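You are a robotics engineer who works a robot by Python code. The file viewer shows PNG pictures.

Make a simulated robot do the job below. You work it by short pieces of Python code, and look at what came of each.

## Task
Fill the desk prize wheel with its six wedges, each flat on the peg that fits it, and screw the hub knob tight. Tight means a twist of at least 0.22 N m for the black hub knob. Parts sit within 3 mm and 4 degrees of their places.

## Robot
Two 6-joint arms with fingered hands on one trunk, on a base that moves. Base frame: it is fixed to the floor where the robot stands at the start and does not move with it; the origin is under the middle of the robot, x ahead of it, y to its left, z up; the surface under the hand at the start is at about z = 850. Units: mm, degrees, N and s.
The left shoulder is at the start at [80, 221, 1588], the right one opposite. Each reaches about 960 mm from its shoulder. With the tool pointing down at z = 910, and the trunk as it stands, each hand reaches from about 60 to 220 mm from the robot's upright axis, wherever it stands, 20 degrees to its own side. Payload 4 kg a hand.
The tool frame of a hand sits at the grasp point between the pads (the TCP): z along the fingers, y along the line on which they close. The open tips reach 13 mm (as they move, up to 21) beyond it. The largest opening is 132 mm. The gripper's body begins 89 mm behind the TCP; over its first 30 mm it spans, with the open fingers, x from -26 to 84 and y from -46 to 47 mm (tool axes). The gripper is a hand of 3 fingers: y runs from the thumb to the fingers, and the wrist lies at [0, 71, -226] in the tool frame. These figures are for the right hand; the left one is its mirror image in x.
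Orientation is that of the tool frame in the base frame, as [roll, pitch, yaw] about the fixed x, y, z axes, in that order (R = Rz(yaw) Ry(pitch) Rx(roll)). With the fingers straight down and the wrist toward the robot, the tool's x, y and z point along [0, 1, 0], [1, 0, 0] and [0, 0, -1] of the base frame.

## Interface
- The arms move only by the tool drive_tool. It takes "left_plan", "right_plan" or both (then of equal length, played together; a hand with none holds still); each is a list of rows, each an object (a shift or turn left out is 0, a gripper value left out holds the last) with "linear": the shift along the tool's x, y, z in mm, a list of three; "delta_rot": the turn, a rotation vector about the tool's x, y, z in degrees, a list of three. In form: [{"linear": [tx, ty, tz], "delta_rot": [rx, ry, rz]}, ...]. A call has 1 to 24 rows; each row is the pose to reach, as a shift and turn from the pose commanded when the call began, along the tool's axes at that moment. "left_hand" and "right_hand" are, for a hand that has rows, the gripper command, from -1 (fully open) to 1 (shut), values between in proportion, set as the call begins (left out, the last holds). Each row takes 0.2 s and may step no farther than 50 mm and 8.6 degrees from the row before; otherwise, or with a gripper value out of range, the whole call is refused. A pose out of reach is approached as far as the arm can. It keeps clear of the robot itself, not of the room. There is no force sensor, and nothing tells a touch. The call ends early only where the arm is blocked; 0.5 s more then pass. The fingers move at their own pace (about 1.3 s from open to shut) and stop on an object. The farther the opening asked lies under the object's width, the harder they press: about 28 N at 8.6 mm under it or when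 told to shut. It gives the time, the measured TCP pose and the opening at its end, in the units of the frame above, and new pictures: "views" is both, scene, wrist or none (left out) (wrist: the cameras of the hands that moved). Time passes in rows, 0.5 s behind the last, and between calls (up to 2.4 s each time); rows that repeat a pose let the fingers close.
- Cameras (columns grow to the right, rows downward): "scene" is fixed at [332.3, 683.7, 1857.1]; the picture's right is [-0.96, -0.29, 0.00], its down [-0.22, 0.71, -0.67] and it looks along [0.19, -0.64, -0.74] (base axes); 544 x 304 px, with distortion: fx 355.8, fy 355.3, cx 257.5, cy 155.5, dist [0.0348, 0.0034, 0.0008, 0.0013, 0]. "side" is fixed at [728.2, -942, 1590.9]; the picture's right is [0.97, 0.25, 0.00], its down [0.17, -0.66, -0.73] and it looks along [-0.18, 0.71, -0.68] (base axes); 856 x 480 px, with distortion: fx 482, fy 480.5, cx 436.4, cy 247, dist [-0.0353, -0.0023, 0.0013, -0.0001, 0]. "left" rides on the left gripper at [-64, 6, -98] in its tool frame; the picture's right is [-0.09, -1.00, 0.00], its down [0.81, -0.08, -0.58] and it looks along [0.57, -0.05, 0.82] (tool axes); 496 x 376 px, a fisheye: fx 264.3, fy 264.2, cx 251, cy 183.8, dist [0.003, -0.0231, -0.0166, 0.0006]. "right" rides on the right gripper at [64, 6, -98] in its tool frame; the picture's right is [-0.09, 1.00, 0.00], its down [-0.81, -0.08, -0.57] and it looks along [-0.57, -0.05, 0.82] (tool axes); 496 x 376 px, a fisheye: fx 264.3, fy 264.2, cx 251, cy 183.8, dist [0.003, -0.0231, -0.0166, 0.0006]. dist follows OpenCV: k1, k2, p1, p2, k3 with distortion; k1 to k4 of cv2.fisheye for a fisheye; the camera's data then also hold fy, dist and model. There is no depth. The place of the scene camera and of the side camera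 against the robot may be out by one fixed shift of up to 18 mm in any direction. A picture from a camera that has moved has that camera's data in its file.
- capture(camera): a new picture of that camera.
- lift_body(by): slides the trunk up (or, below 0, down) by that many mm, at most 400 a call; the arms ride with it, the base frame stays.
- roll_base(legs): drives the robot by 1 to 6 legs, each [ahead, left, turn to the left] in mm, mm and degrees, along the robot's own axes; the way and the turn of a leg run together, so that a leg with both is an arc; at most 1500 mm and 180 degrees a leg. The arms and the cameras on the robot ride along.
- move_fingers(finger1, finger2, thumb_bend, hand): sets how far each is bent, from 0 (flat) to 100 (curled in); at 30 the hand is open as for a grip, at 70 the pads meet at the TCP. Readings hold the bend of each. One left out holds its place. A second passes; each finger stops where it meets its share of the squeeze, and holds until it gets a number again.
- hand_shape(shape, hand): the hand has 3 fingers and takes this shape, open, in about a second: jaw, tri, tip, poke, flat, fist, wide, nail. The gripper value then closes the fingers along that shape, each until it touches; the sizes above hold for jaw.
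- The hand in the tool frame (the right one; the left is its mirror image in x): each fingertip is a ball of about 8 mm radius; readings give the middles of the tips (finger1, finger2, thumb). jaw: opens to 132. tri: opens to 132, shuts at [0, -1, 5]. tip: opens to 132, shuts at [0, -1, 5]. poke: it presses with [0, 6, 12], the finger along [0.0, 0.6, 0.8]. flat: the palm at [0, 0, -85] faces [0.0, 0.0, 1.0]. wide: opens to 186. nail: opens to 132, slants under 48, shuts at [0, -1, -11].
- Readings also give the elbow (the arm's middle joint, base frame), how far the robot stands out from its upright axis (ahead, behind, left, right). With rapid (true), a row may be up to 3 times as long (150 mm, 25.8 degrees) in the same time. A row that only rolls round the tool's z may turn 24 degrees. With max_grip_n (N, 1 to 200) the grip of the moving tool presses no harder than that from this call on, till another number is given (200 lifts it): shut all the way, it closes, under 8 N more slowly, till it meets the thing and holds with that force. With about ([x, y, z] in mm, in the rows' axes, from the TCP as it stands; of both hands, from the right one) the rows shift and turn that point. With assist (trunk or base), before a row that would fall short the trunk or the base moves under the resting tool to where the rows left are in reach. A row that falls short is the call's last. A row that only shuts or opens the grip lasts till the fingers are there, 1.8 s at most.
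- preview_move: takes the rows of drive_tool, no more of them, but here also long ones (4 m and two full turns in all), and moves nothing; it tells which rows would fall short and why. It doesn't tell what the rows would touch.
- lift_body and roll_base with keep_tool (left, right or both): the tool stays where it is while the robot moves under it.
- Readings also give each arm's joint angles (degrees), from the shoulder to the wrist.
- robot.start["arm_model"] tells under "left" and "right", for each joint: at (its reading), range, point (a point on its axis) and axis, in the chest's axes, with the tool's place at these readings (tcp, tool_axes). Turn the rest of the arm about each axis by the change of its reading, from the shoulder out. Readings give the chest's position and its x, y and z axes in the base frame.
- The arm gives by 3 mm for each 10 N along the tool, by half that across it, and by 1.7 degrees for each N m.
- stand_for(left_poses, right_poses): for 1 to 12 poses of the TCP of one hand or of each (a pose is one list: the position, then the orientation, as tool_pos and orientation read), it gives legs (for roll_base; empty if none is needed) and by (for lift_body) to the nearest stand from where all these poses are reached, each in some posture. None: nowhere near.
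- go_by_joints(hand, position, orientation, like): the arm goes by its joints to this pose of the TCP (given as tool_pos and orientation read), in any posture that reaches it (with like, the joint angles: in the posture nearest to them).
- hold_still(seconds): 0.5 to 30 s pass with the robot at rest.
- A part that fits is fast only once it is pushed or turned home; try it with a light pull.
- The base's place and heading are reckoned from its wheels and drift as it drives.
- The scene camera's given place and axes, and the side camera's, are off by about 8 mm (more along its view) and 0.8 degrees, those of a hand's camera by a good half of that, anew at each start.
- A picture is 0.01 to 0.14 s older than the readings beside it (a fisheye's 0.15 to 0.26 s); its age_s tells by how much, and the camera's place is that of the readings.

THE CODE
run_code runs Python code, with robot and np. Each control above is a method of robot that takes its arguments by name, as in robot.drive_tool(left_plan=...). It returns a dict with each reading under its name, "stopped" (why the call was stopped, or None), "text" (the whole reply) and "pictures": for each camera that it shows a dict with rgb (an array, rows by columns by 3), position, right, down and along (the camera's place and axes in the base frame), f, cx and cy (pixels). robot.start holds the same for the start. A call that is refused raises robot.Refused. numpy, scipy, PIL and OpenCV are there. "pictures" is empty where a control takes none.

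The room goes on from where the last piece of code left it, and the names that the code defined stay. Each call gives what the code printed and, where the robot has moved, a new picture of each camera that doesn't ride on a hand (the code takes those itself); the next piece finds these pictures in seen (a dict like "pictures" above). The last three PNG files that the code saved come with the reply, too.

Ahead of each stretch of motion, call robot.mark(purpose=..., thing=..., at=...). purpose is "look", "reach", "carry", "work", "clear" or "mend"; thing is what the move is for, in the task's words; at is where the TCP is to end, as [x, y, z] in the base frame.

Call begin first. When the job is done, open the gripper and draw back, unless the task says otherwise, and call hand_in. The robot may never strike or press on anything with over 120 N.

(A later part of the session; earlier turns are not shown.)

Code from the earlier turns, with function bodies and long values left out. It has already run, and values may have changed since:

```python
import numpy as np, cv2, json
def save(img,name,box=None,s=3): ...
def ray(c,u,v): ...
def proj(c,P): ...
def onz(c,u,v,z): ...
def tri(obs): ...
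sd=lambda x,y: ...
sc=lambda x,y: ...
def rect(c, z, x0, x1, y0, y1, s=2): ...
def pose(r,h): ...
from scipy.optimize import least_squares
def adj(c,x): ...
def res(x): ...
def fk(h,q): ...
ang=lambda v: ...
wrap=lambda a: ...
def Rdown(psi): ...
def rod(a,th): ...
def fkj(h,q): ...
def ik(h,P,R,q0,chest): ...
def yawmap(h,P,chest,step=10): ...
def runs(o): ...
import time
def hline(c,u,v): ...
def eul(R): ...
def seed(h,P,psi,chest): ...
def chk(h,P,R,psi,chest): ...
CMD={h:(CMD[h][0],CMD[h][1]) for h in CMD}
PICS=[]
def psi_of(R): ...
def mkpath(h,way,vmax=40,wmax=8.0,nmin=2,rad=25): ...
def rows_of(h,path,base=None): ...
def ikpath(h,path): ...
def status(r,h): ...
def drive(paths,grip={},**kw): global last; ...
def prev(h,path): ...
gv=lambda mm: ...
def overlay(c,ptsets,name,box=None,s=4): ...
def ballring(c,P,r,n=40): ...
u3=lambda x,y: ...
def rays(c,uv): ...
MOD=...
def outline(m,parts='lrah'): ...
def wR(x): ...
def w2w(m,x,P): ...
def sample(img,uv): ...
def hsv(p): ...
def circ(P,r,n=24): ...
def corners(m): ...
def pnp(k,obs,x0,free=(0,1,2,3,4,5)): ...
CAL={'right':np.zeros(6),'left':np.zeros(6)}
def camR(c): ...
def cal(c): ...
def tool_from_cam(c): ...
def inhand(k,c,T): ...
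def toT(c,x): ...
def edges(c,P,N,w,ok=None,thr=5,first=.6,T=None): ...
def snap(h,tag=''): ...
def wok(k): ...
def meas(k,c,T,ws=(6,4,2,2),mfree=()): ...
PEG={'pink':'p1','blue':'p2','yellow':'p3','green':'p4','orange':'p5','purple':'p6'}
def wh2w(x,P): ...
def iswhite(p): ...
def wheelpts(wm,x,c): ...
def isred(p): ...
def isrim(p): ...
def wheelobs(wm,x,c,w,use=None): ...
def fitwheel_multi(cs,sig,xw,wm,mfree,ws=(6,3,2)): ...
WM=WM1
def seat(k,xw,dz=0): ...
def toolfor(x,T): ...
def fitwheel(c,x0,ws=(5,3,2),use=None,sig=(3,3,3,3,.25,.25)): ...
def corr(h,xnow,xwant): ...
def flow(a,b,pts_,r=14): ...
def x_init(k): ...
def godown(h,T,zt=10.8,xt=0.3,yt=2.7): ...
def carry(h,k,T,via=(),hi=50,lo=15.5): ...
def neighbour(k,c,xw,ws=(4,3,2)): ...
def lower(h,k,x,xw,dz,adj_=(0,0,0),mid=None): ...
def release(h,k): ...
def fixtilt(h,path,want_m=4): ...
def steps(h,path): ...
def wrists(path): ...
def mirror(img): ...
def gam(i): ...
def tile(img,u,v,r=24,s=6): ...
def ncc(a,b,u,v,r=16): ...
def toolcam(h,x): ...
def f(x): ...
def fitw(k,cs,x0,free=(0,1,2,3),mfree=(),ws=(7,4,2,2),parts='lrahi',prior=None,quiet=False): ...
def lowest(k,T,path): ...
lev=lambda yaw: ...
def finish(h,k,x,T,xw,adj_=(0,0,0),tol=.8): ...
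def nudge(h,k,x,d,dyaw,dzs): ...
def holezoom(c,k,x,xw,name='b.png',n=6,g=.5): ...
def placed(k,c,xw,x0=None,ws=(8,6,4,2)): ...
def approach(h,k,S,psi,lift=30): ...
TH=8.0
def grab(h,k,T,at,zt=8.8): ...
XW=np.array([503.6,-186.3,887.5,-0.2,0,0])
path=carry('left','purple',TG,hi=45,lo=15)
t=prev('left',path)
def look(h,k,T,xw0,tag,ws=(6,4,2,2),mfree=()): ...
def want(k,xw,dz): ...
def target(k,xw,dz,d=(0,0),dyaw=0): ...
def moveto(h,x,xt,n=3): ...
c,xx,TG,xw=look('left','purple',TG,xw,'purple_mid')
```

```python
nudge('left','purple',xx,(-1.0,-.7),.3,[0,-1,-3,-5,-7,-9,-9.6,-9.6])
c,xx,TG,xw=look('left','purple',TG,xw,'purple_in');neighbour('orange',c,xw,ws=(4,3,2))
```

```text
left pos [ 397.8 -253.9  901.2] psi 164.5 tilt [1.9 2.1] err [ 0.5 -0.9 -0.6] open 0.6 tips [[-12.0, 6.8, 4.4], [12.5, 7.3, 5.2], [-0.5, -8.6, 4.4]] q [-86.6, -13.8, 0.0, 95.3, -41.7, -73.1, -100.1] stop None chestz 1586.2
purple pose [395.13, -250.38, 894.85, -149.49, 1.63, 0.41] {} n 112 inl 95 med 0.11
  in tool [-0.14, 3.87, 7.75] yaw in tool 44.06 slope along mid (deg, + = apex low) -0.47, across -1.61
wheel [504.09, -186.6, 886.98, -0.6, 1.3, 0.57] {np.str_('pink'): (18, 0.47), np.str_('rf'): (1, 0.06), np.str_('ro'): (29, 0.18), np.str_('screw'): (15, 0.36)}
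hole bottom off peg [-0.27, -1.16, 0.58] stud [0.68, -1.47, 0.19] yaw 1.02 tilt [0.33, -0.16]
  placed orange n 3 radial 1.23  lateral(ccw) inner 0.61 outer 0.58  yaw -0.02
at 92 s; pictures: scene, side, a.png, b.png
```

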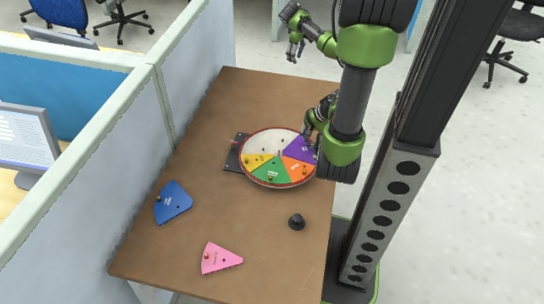

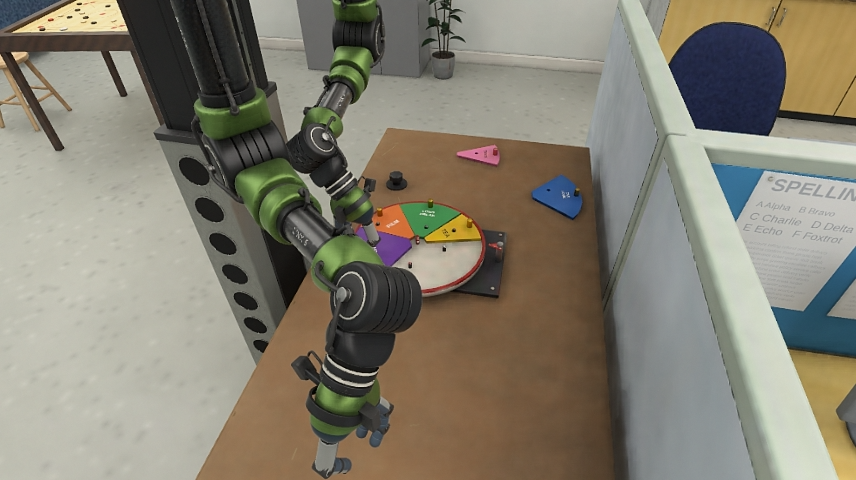

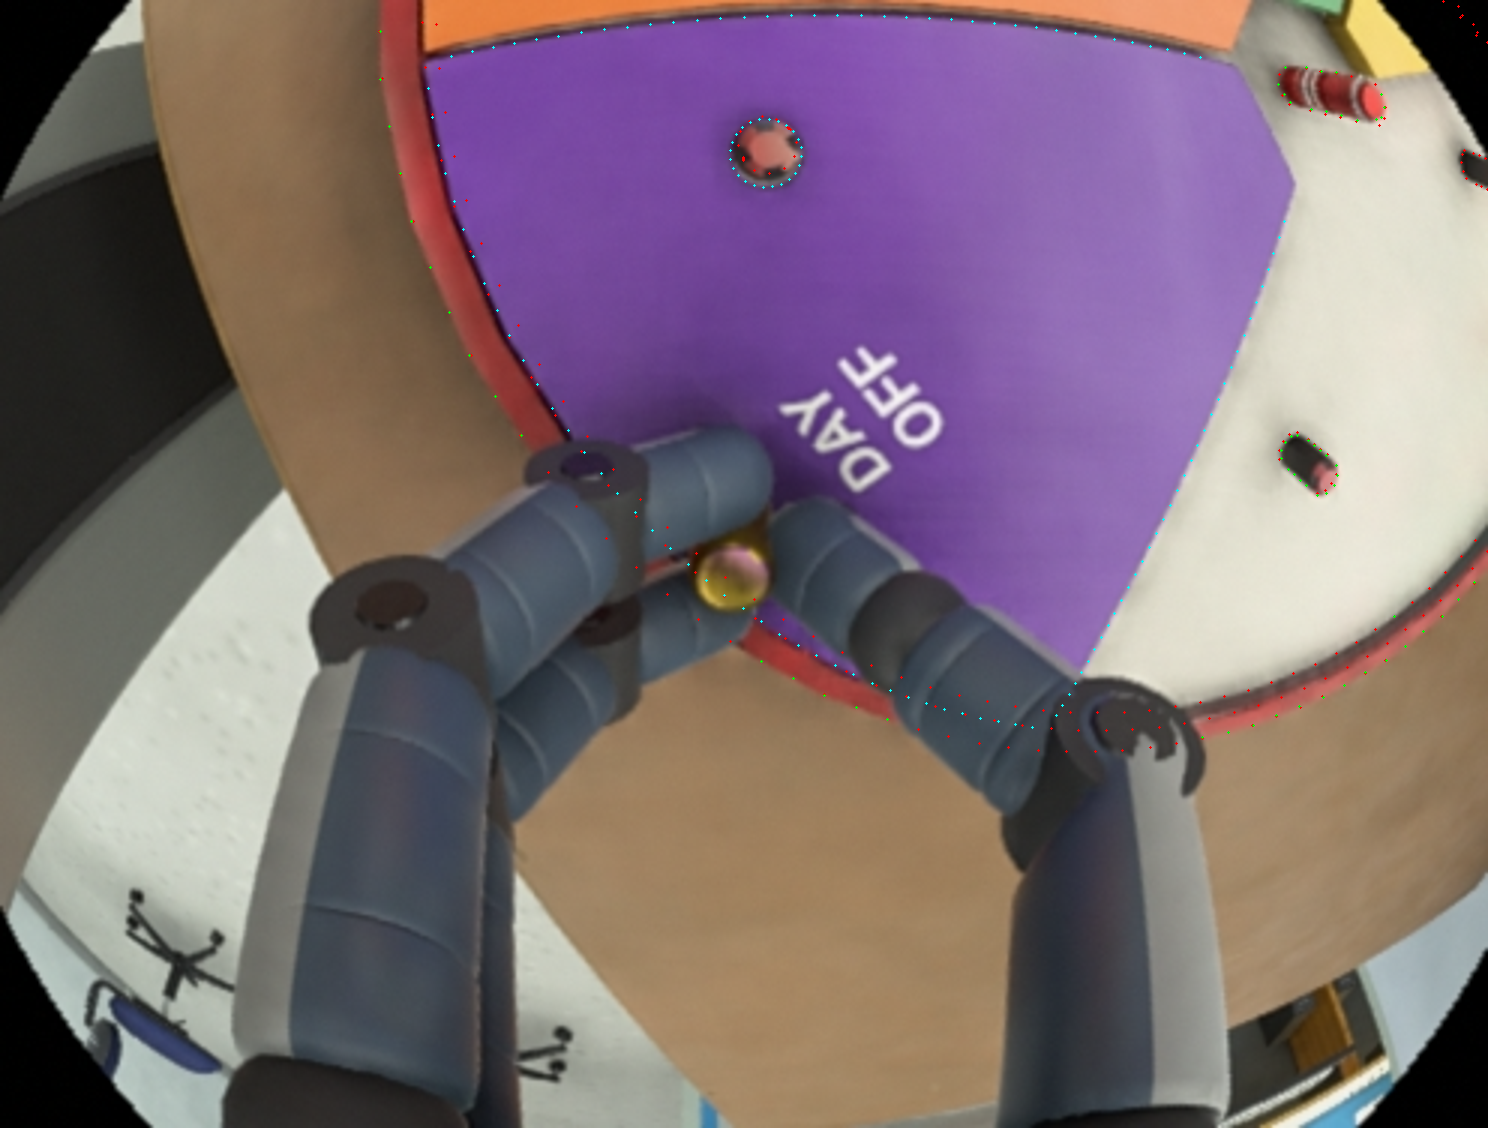

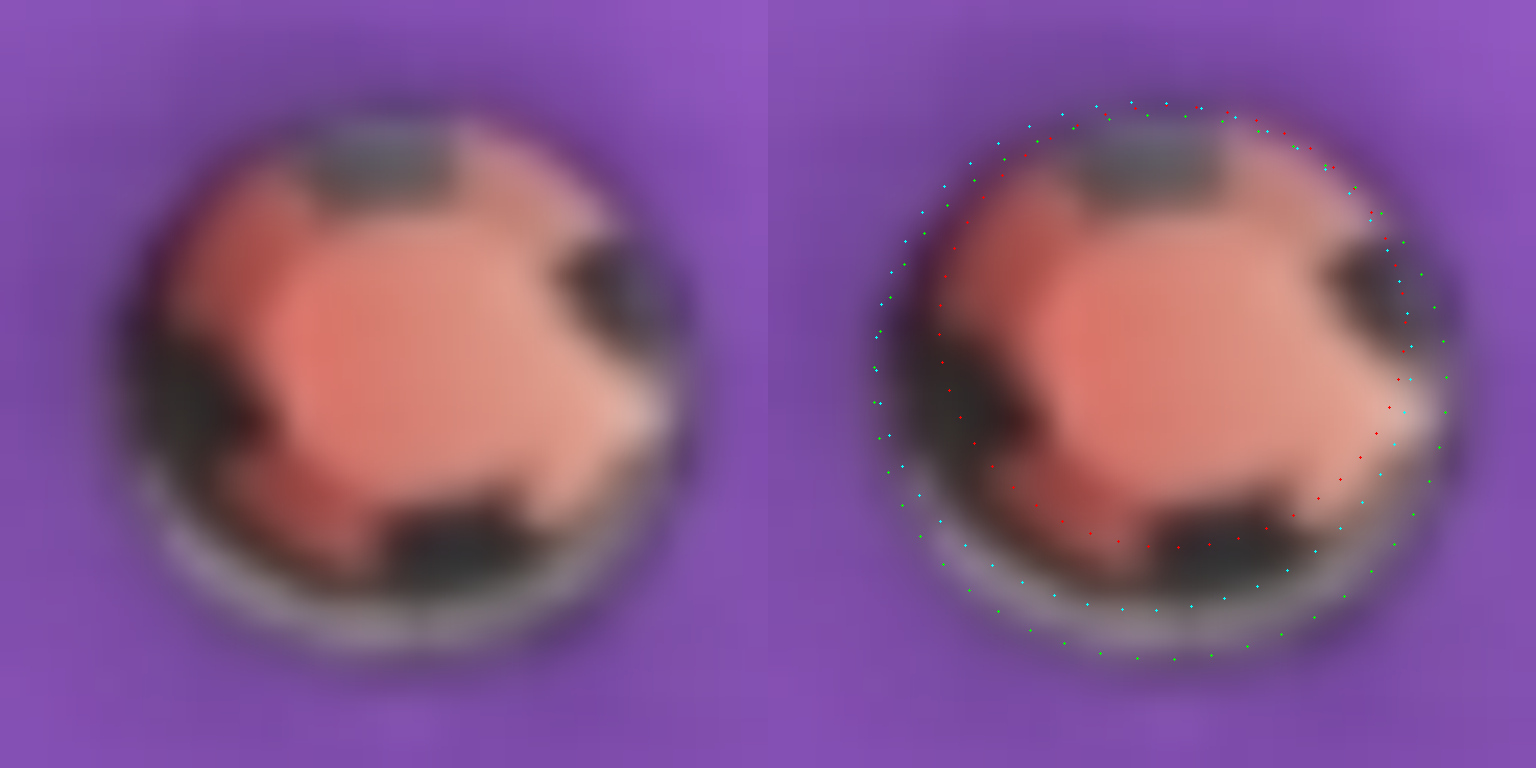

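```python
release('left','purple')
c=snap('left','purple_out');xw,_=fitwheel(c,xw,sig=(3,3,3,3,1,1));x_=neighbour('purple',c,xw,ws=(8,6,4,2));print(toT(c,x_)[0]);save(c['rgb'],'a.png',None,3)
```

```text
left pos [ 397.9 -254.2  900.9] psi 164.5 tilt [2.  2.1] err [ 0.6 -1.2 -2.4] open 14.7 tips [[-12.1, 12.4, 4.0], [12.2, 11.3, 3.0], [0.3, -11.0, 1.9]] q [-86.7, -13.8, 0.0, 95.3, -41.8, -73.2, -100.0] stop None chestz 1586.4
wheel [504.35, -186.58, 886.96, -0.55, 1.28, 0.57] {np.str_('pink'): (18, 0.41), np.str_('ro'): (30, 0.16), np.str_('screw'): (15, 0.69)}
  placed purple n 116 radial 0.09  lateral(ccw) inner -0.56 outer 1.66  yaw 1.04
[-0.6  3.9  7.7]
at 93 s; pictures: scene, side, a.png
```

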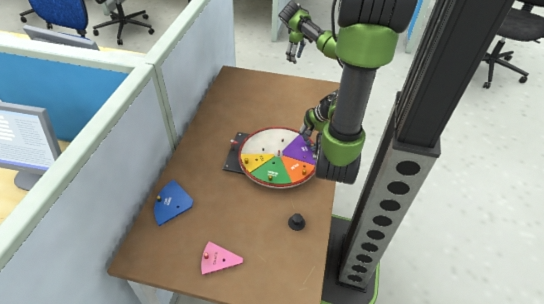

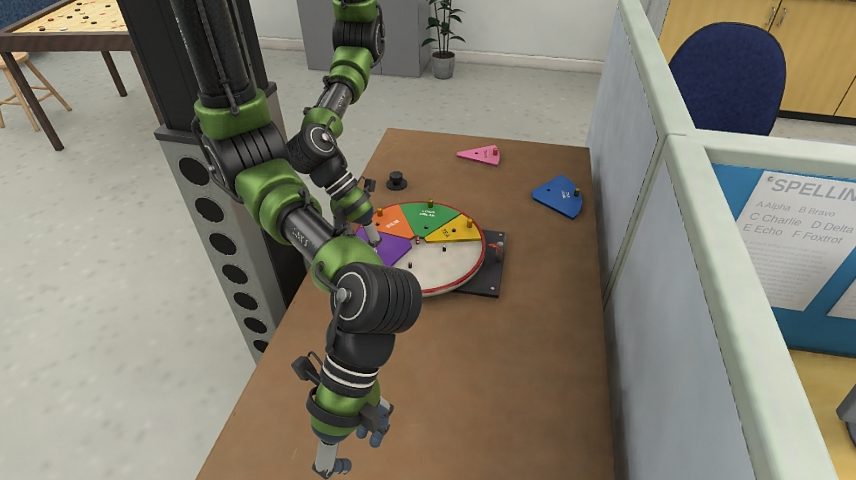

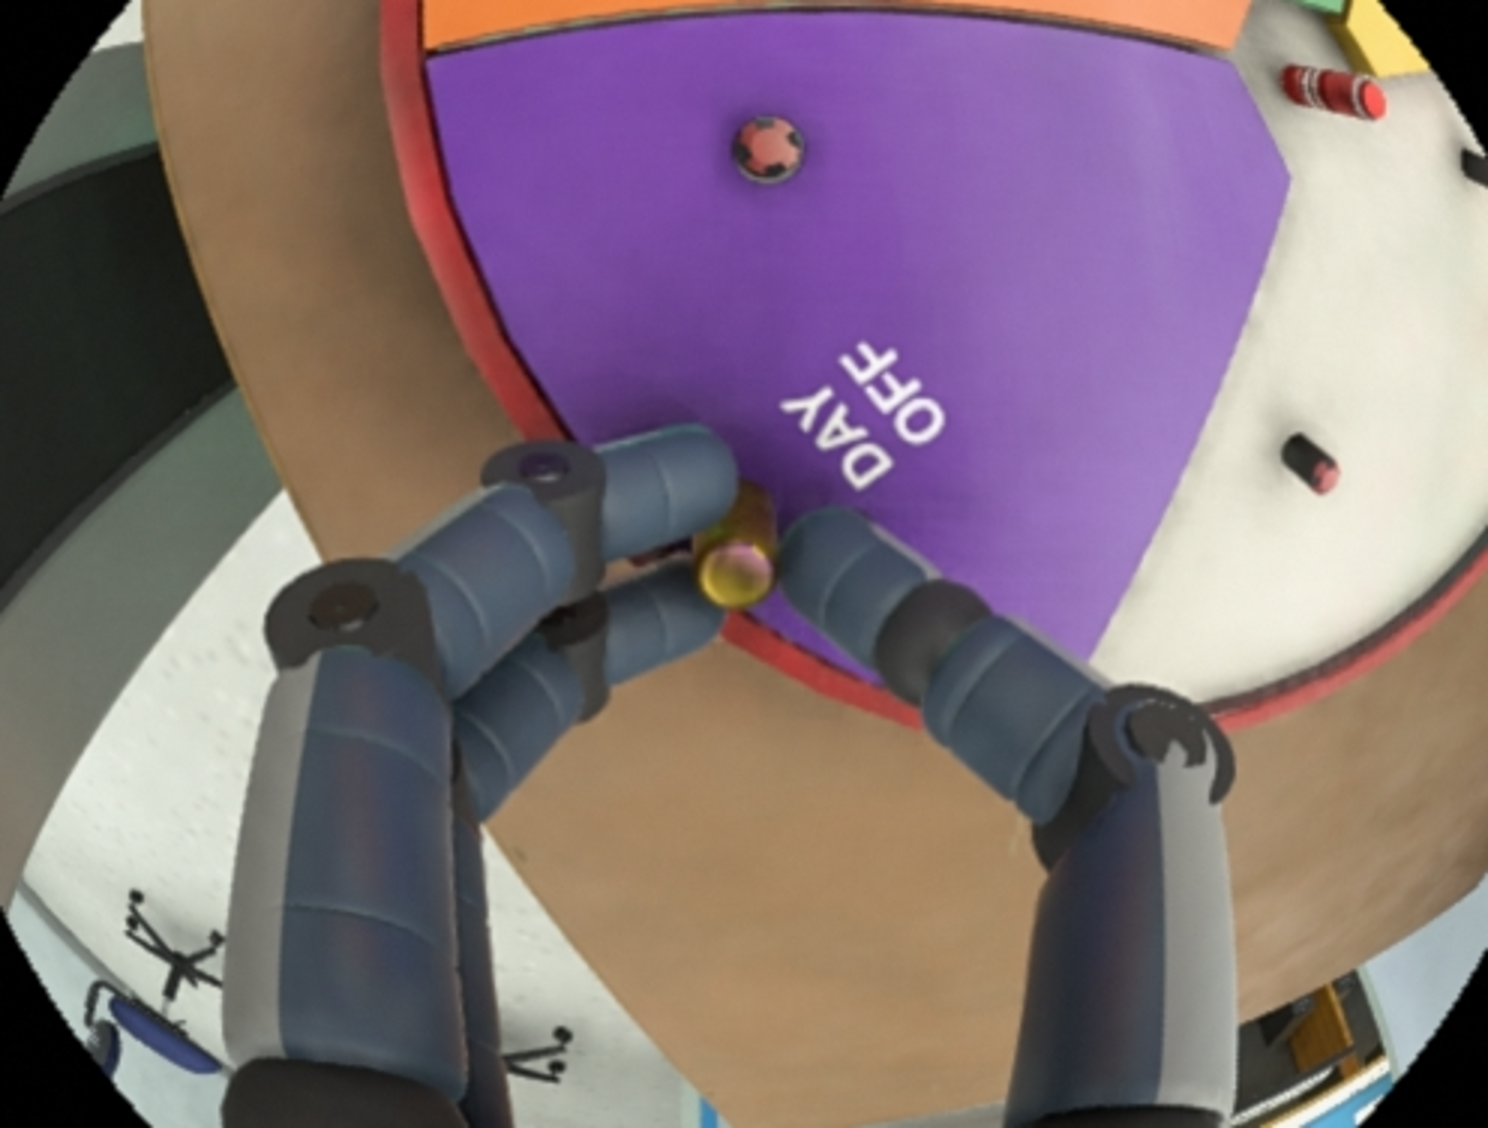

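```python
p,R=CMD['left'];drive({'left':[(p+[0,0,4],R),(p+[0,0,14],R)]})
c,xx,m=approach('left','pink',np.array([610.5,258]),-45,lift=28)
```

```text
left pos [ 397.6 -253.4  917.3] psi 164.5 tilt [2.  2.1] err [ 0.3 -0.4 -0. ] open 17.8 tips [[-12.4, 16.8, 6.0], [12.1, 16.8, 5.0], [-0.1, -17.7, 4.2]] q [-86.6, -14.3, 0.0, 98.1, -41.3, -74.9, -101.7] stop None chestz 1586.4
24 0.096727518070328 15.68544918095138 658.7953931550408
left pos [608.7 259.9 901.7] psi -44.8 tilt [0.1 0.4] err [ 0.1 -0.  -0.3] open 29.3 tips [[-12.8, 22.4, 6.3], [11.3, 22.7, 4.9], [-0.3, -24.0, 4.4]] q [26.0, 3.0, 0.0, 78.8, -37.8, -95.6, -69.7] stop None chestz 1586.8
pink pose [610.16, 253.98, 867.67, 10.85, 0.0, 0.0] {} n 64 inl 62 med 0.08
pink pose [613.1, 259.92, 860.03, 11.91, -1.22, 2.11] {'hx': 71.16, 'hy': 2.63} n 86 inl 83 med 0.08
stud in tool [ 3.3  2.7 43.7] hole r 71.21 peg r 72.99
at 99 s; pictures: scene, side, a.png
```

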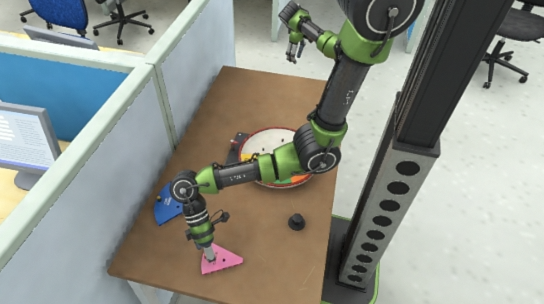

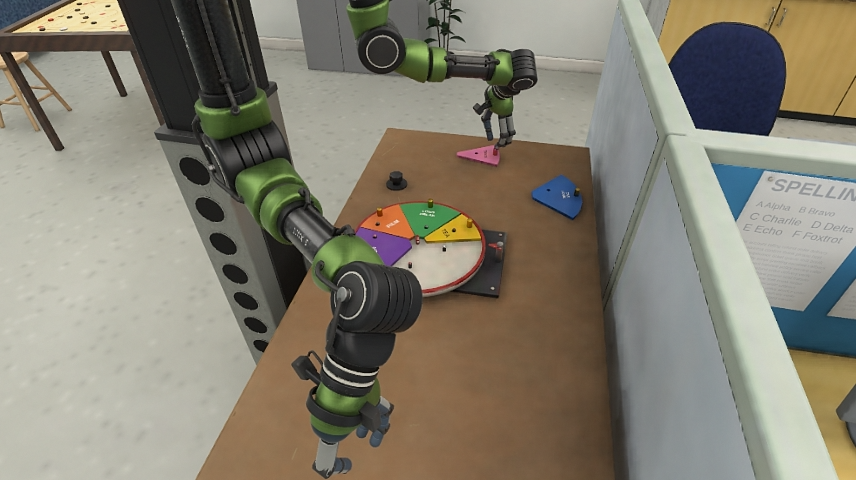

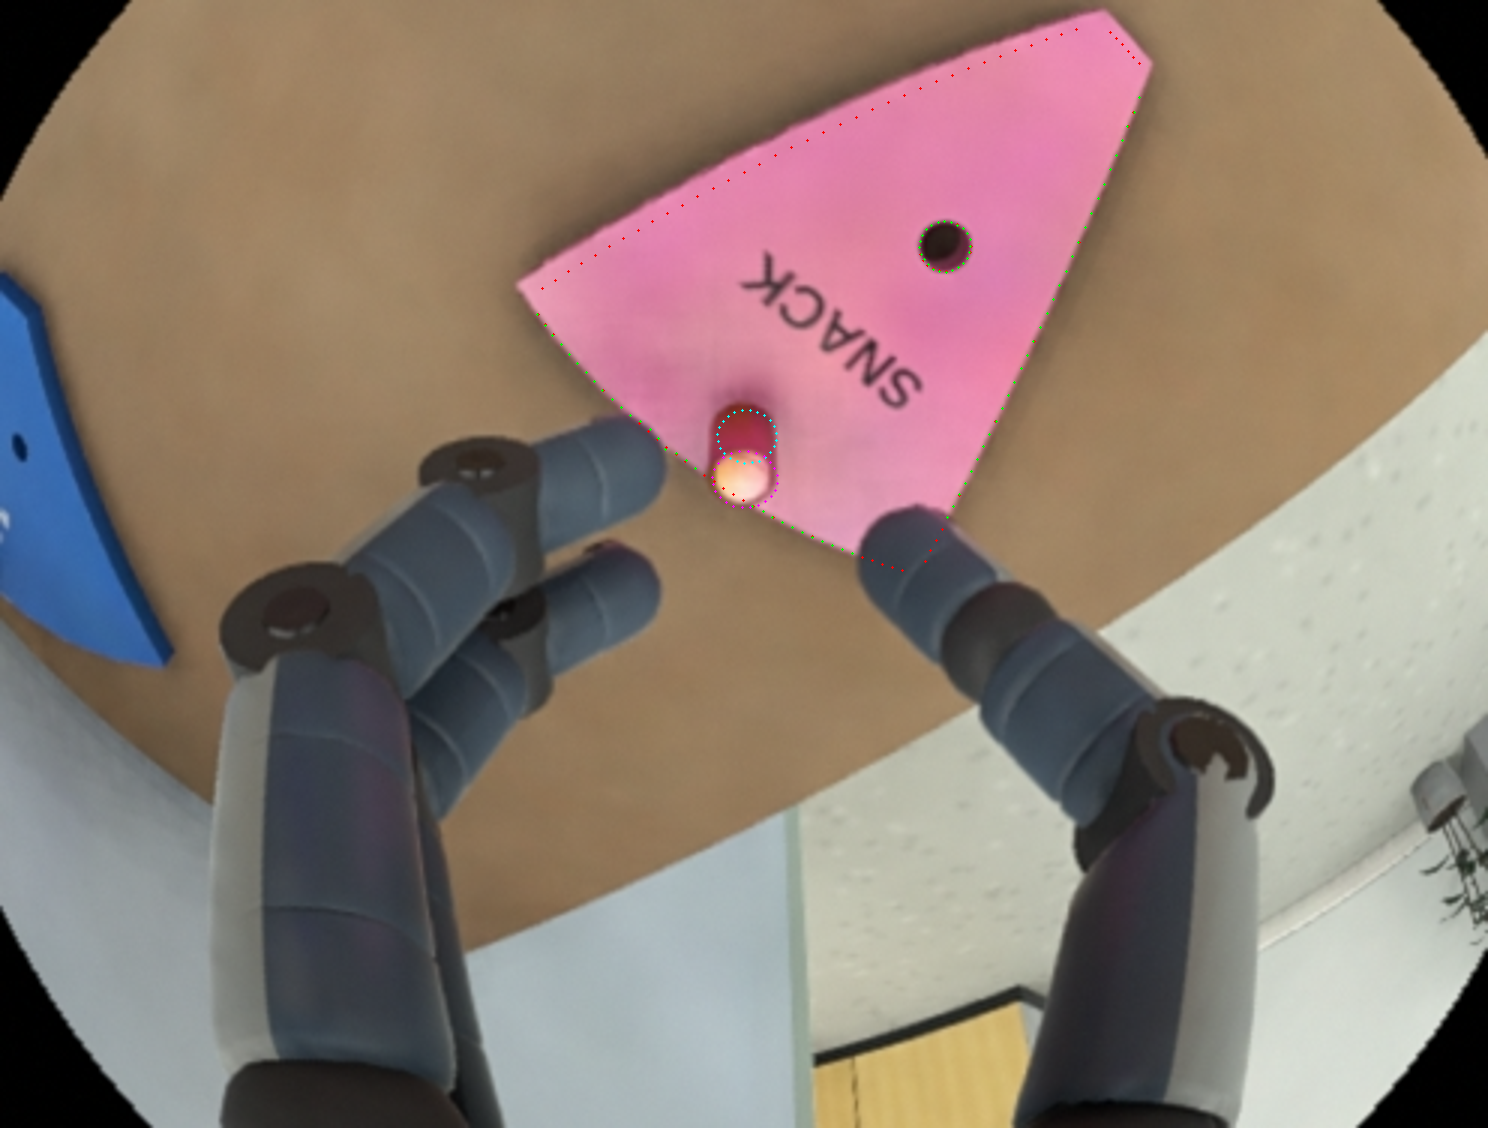

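```python
def fitw(k,cs,x0,free=(0,1,2,3),mfree=(),ws=(7,4,2,2),parts='lrahi',prior=None,quiet=False):
    m=dict(MOD[k]);x=np.array(x0,float);free=list(free)
    for w in ws:
        P,N,L=outline(m,parts);obs=[];ext=[]
        for c in cs:
            Pw=w2w(m,x,P);Nw=N@wR(x).T
            E,n,V=edges(c,Pw,Nw,w,wok(k))
            wall=((proj(c,Pw-TH*wR(x)[:,2])-proj(c,Pw))*n).sum(1)
            thick=(wall>=3)&(L!='h');thin=(wall>0)&(wall<3)&(L!='h')
            if thick.any():
                E2,n2,V2=edges(c,Pw[thick],Nw[thick],w,wok(k),first=.25,thr=3.5);E[thick]=E2;V[thick]=V2
            obs.append((c,E,n,V));ext.append((np.where(thin,wall*.4,0),np.where(thin,1/(1+wall*1.5),1)))
        def f(v,raw=False):
            xx=x.copy();xx[free]=v[:len(free)];mm=dict(m);mm.update(zip(mfree,v[len(free):]))
            Pw=w2w(mm,xx,outline(mm,parts)[0]);r=[((((proj(c,Pw)-E)*n).sum(1)+o)*g)[V] for (c,E,n,V),(o,g) in zip(obs,ext)]
            if prior is not None and not raw: r.append(((xx-prior[0])/prior[1])[free])
            return np.concatenate(r)
        s=least_squares(f,np.r_[x[free],[m[a] for a in mfree]],loss='cauchy',f_scale=max(.3,w/6))
        x[free]=s.x[:len(free)];m.update(zip(mfree,s.x[len(free):]))
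    r=f(s.x,True)
    if not quiet: print(k,'pose',x.round(2).tolist(),{a:round(float(m[a]),2) for a in mfree},'n',len(r),'inl',(abs(r)<.6).sum(),'med %.2f'%np.median(abs(r)))
    return x,m,obs
xx,m,ob=fitw('pink',[cal(c)],[610.5,258,864,12,0,0],(0,1,2,3),(),ws=(10,6,4,2),parts='lra')
xx,m,ob=fitw('pink',[cal(c)],xx,(0,1,2,3,4,5),('hx','hy','xi'),ws=(8,4,2,2))
print('stud in tool',toT(c,xx)[0],'hole r %.2f'%np.hypot(m['hx'],m['hy']))
overlay(cal(c),[w2w(m,xx,outline(m,'lrahi')[0]),ob[0][1][ob[0][3]],circ(xx[:3],6),circ(xx[:3]+[0,0,18],6)],'a.png',(160,0,400,210),6)
```

```text
pink pose [611.38, 256.62, 864.41, 10.94, 0.0, 0.0] {} n 98 inl 88 med 0.12
pink pose [610.84, 256.7, 865.24, 10.84, -1.74, -1.17] {'hx': 73.96, 'hy': 3.7, 'xi': 18.36} n 128 inl 126 med 0.06
stud in tool [-0.5  3.3 38.4] hole r 74.05
at 99 s; pictures: a.png
```

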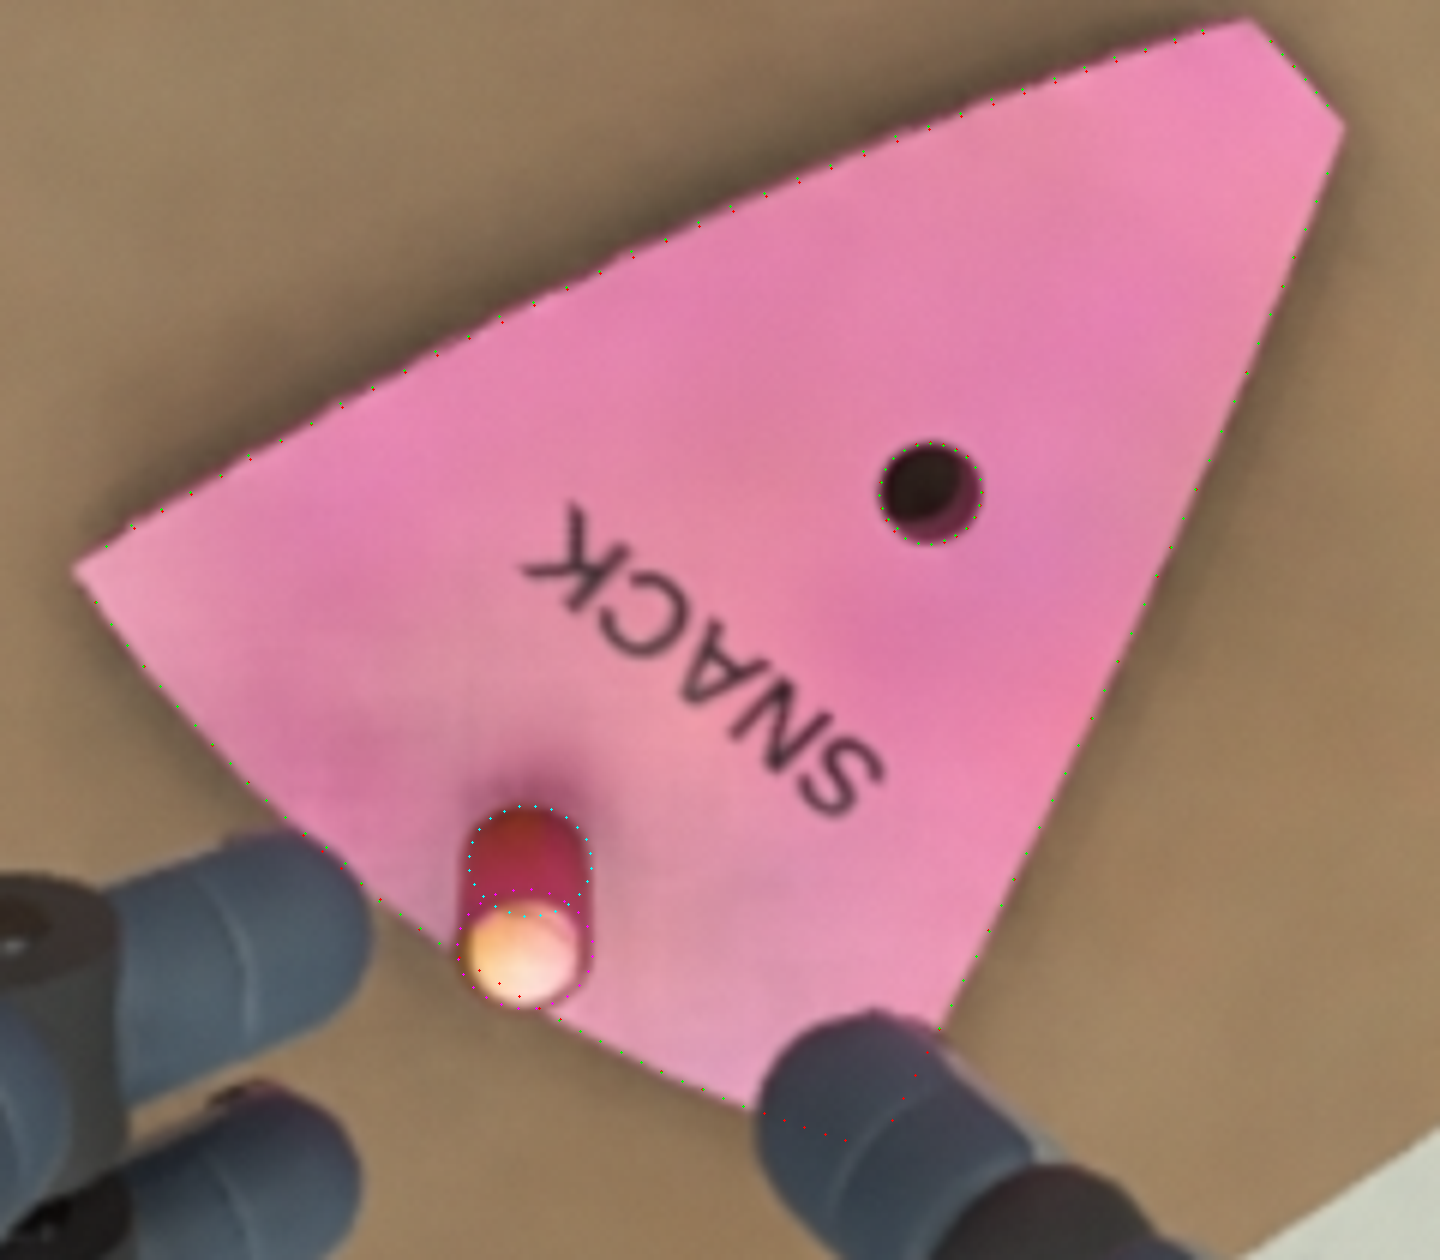

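```python
old=toolcam('left',CAL['left']);P0_=np.array([-.3,3,8.5]);uv0=proj(old,P0_)[0];L0=np.linalg.norm(P0_-old['position'])
CAL['left'][3:]+=[1.3,.55,0];new=toolcam('left',CAL['left']);o,d=ray(new,*uv0);CAL['left'][:3]+=P0_-(o+d*L0);print(CAL['left'].round(2).tolist())
xx,m,ob=fitw('pink',[cal(c)],xx*[1,1,1,1,0,0],(0,1,2,3),('hx','hy','xi'),ws=(8,4,2,2))
print('stud in tool',toT(c,xx)[0],'hole r %.2f'%np.hypot(m['hx'],m['hy']))
MOD['pink'].update(hx=m['hx'],hy=m['hy'],xi=m['xi'])
c,xx,TG=grab('left','pink',toT(c,xx),[502,-314,903],zt=9.4)
```

```text
[-4.15, 2.41, -4.11, 0.25, -0.41, -0.19]
pink pose [610.9, 257.34, 864.83, 10.98, -0.0, -0.0] {'hx': 73.74, 'hy': 3.79, 'xi': 18.36} n 128 inl 125 med 0.07
stud in tool [-0.   2.9 38.8] hole r 73.84
left pos [608.5 259.9 872.1] psi -44.8 tilt [0.1 0.4] err [-0.5 -0.5 -0.5] open 29.3 tips [[-11.6, 23.1, 4.9], [11.3, 22.7, 4.9], [-0.3, -24.0, 4.4]] q [26.1, 4.8, 0.0, 71.5, -37.6, -91.2, -66.4] stop None chestz 1586.8
left pos [608.4 259.9 871.7] psi -44.8 tilt [0.1 0.4] err [-0.6 -0.5 -0.9] open 3.2 tips [[-11.9, 8.2, 5.0], [12.0, 6.2, 5.0], [-0.4, -11.3, 4.4]] q [26.1, 4.8, 0.0, 71.5, -37.6, -91.1, -66.4] stop None chestz 1586.7
[70.0, 70.0, 68.0]
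pink pose [609.18, 259.02, 863.94, 11.34, -0.04, 0.08] {} n 108 inl 107 med 0.06
  in tool [-0.96, 2.05, 8.37] yaw in tool 33.83 slope along mid (deg, + = apex low) -0.09, across -0.02
left pos [609.2 260.3 895.4] psi -44.8 tilt [0.1 0.4] err [ 0.2 -0.1  0.8] open 1.7 tips [[-11.7, 8.2, 6.6], [11.8, 7.0, 4.5], [-0.9, -9.7, 4.2]] q [26.1, 3.5, 0.0, 76.9, -37.8, -94.4, -68.9] stop None chestz 1586.8
[70.0, 71.0, 69.0]
pink pose [610.82, 258.01, 886.85, 11.55, 2.28, -2.24] {} n 110 inl 109 med 0.10
  in tool [-0.46, 3.05, 7.66] yaw in tool 33.67 slope along mid (deg, + = apex low) 2.65, across 1.78
at 103 s; pictures: scene, side, a.png
```

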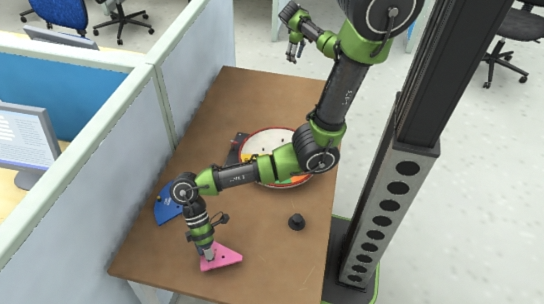

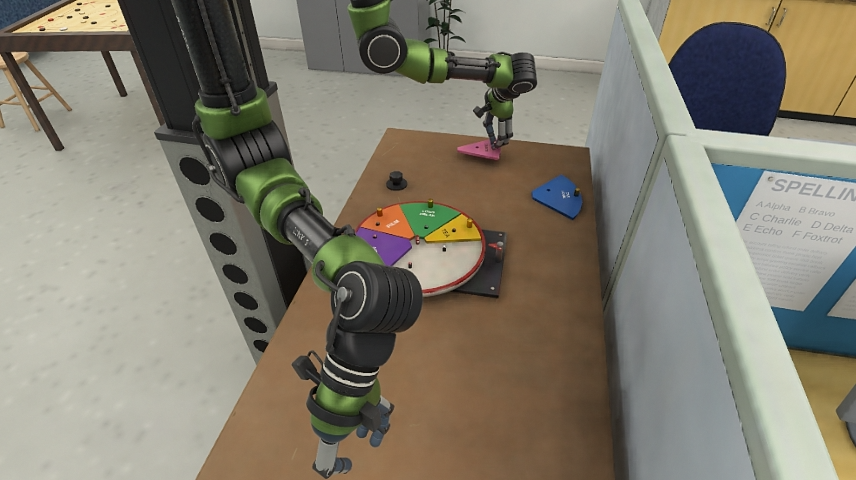

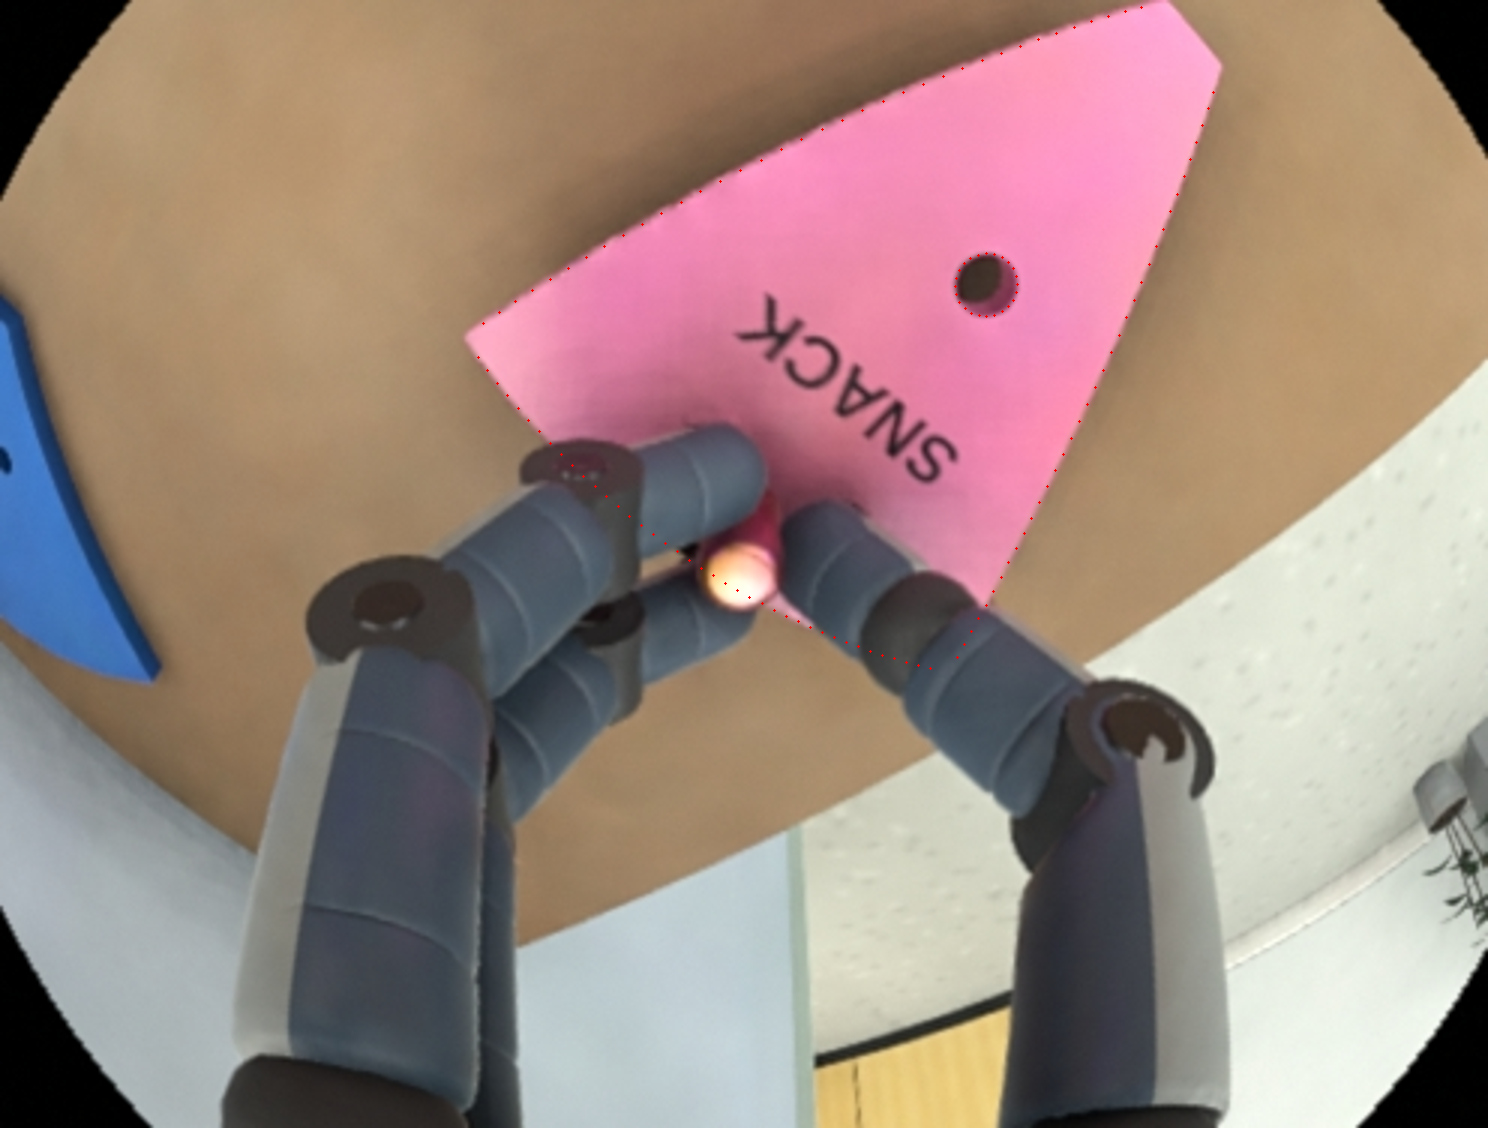

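```python
byt={c_['tag']:c_ for c_ in PICS}
tags=['orange_mid','orange_hi','orange_lo2','orange_hov','orange_in','green_hov','green_in','yellow_lo','yellow_hov2','yellow_out','purple_hov2','purple_in']
cs=[]
for t in tags:
    c_=byt[t];x_,_=fitwheel(c_,XW,ws=(7,5,3,2),sig=(3,3,3,.5,.7,.7));cc=cal(c_)
    # move the camera so that the wheel is at XW
    dR=wR(XW)@wR(x_).T;c2=dict(cc);c2['position']=XW[:3]+dR@(cc['position']-x_[:3])
    for a_ in('right','down','along'):c2[a_]=dR@cc[a_]
    cs.append(c2)
XW0=np.r_[XW[:3],0,0,0];Rz=wR(XW)
def unrot(c_):
    c2=dict(c_);c2['position']=XW[:3]+Rz.T@(c_['position']-XW[:3])
    for a_ in('right','down','along'):c2[a_]=Rz.T@c_[a_]
    return c2
t0=time.time();mf=[a_ for a_ in WM if a_!='ro']
xw_,WM2,d,obs=fitwheel_multi([unrot(c_) for c_ in cs],[(2,.4)]*len(cs),XW0,WM,mf,ws=(2.5,2))
print(time.time()-t0,xw_);print({k:round(float(v),2) for k,v in WM2.items()})
for k in PEG: v=np.array([WM2[k+'x'],WM2[k+'y']]);print(k,np.linalg.norm(v).round(2),ang(v).round(2),'mid',(ang(v)-ang([MOD[k]['hx'],MOD[k]['hy']])).round(2),(v-[WM[k+'x'],WM[k+'y']]).round(2).tolist())
```

```text
wheel [503.26, -186.6, 887.26, 0.21, -0.03, -0.1] {np.str_('blue'): (4, 0.29), np.str_('green'): (18, 0.17), np.str_('orange'): (6, 0.12), np.str_('purple'): (18, 0.08), np.str_('rf'): (62, 0.1), np.str_('ro'): (78, 0.14), np.str_('screw'): (9, 0.12), np.str_('yellow'): (18, 0.09)}
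wheel [505.93, -188.75, 885.33, -0.25, -0.01, -0.05] {np.str_('blue'): (15, 0.07), np.str_('pink'): (18, 0.1), np.str_('rf'): (9, 0.1), np.str_('ri'): (18, 0.23), np.str_('ro'): (9, 0.08)}
wheel [504.76, -186.64, 887.36, -0.11, 0.08, 0.23] {np.str_('blue'): (16, 0.06), np.str_('pink'): (18, 0.1), np.str_('rf'): (12, 0.05), np.str_('ri'): (15, 0.21), np.str_('ro'): (13, 0.22), np.str_('yellow'): (18, 0.07)}
wheel [504.13, -188.11, 884.56, -0.25, 0.07, -0.25] {np.str_('green'): (18, 0.11), np.str_('purple'): (3, 0.06), np.str_('rf'): (15, 0.09), np.str_('ro'): (23, 0.14), np.str_('screw'): (16, 0.31), np.str_('yellow'): (18, 0.06)}
wheel [503.17, -187.81, 886.69, -0.24, 0.1, -0.39] {np.str_('green'): (18, 0.07), np.str_('rf'): (12, 0.05), np.str_('ro'): (31, 0.14), np.str_('screw'): (18, 0.24), np.str_('yellow'): (14, 0.07)}
wheel [504.43, -186.78, 886.07, -0.29, -0.17, -0.27] {np.str_('blue'): (15, 0.15), np.str_('green'): (2, 0.18), np.str_('rf'): (19, 0.15), np.str_('ro'): (21, 0.13), np.str_('yellow'): (18, 0.1)}
wheel [503.62, -186.18, 886.7, -0.29, -0.11, -0.36] {np.str_('blue'): (9, 0.15), np.str_('rf'): (15, 0.14), np.str_('ro'): (28, 0.18), np.str_('yellow'): (18, 0.11)}
wheel [504.63, -183.66, 888.92, -0.35, -0.57, 0.35] {np.str_('blue'): (17, 0.43), np.str_('pink'): (18, 0.15), np.str_('purple'): (13, 0.21), np.str_('rf'): (17, 0.11), np.str_('ri'): (25, 0.13), np.str_('ro'): (19, 0.25), np.str_('screw'): (17, 0.61)}
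wheel [503.64, -185.48, 886.57, -0.07, 0.38, 0.21] {np.str_('blue'): (15, 0.12), np.str_('pink'): (4, 0.18), np.str_('rf'): (15, 0.19), np.str_('ro'): (35, 0.08)}
wheel [502.51, -185.12, 886.25, -0.27, 0.46, 0.06] {np.str_('blue'): (15, 0.13), np.str_('rf'): (13, 0.06), np.str_('ro'): (35, 0.17)}
wheel [504.23, -187.65, 887.15, -0.48, 0.46, -0.63] {np.str_('pink'): (18, 0.42), np.str_('rf'): (1, 0.13), np.str_('ro'): (25, 0.13), np.str_('screw'): (13, 0.7)}
wheel [504.17, -186.97, 888.02, -0.46, 0.42, -0.52] {np.str_('pink'): (18, 0.36), np.str_('rf'): (4, 0.14), np.str_('ro'): (29, 0.18), np.str_('screw'): (15, 0.6)}
25.612265586853027 [ 503.6 -186.2  887.5    0.     0.     0. ]
{'ro': 147.37, 'ri': 140.42, 'zr': 5.93, 'rp': 3.81, 'hp': 11.49, 'rs': 3.8, 'hs': 22.32, 'pinkx': 3.77, 'pinky': -73.53, 'bluex': 61.27, 'bluey': -7.21, 'yellowx': 69.53, 'yellowy': 53.52, 'greenx': 6.7, 'greeny': 49.35, 'orangex': -102.37, 'orangey': 34.1, 'purplex': -94.57, 'purpley': -8.37}
pink 73.63 -87.06 mid -90.01 [0.11, -0.64]
blue 61.69 -6.71 mid -25.8 [-0.14, -0.22]
yellow 87.74 37.59 mid 37.57 [-0.11, -0.04]
green 49.8 82.27 mid 90.13 [-0.19, -0.18]
orange 107.9 161.58 mid 147.71 [-0.17, -0.06]
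purple 94.94 -174.94 mid -149.84 [-0.01, -0.11]
at 103 s; pictures: none, as the robot has not moved
```

```python
WM=WM2;XW=np.array([504.0,-186.6,887.2,-0.3,0,0])
def carry(h,k,T,via=(),hi=45,lo=14.5,d=(0,0),dyaw=0):
    p,R=CMD[h];pa,Ra=toolfor(target(k,XW,hi,d,dyaw),T);pb,Rb=toolfor(target(k,XW,lo,d,dyaw),T)
    way=[(np.r_[p[:2],pa[2]],R,25)]+list(via)+[(pa,Ra),(pb,Rb,15)]
    path=mkpath(h,way,vmax=38,wmax=7.3);o=ikpath(h,path);print(len(path),'ik err',o[:,-2].max().round(1),'margin',o[:,-1].min().round(1),pb,psi_of(Ra))
    return path+[path[-1]]
path=carry('left','pink',TG,d=(.2,-.2),dyaw=.5);t=prev('left',path);print(t);assert 'every row' in t
drive({'left':path})
c,xx,TG,xw=look('left','pink',TG,XW,'pink_hov');neighbour('purple',c,xw,ws=(6,4,2))
```

```text
21 ik err 0.1 margin 8.0 [ 507.  -311.8  917.3] -146.1643131777588
every row is in reach
left fingertips at the last pose, as now bent (base frame): [[494.0, -306.0, 911.0], [508.0, -326.0, 912.0], [516.0, -306.0, 912.0]]
left pos [ 507.8 -312.3  916. ] psi -146.0 tilt [-1.5  2.5] err [ 0.8 -0.5 -1.3] open 1.6 tips [[-11.7, 8.2, 6.6], [11.7, 6.3, 4.2], [0.8, -8.9, 2.0]] q [-69.5, 8.0, 0.0, 74.9, -38.3, -95.4, -76.9] stop None chestz 1587.1
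pink pose [503.47, -314.5, 907.51, -91.52, -2.22, -1.09] {} n 110 inl 104 med 0.12
  in tool [0.1, 4.46, 7.65] yaw in tool 35.65 slope along mid (deg, + = apex low) 2.19, across 1.15
wheel [504.65, -187.77, 885.84, -0.79, 0.41, 0.02] {np.str_('blue'): (14, 0.08), np.str_('rf'): (16, 0.14), np.str_('ro'): (29, 0.2)}
hole bottom off peg [1.41, -1.06, 12.28] stud [0.58, -0.68, 14.56] yaw -0.72 tilt [-2.62, -1.12]
  placed purple n 37 radial 0.29  lateral(ccw) inner -0.50 outer 2.46  yaw 1.39
at 108 s; pictures: scene, side, a.png, b.png
```

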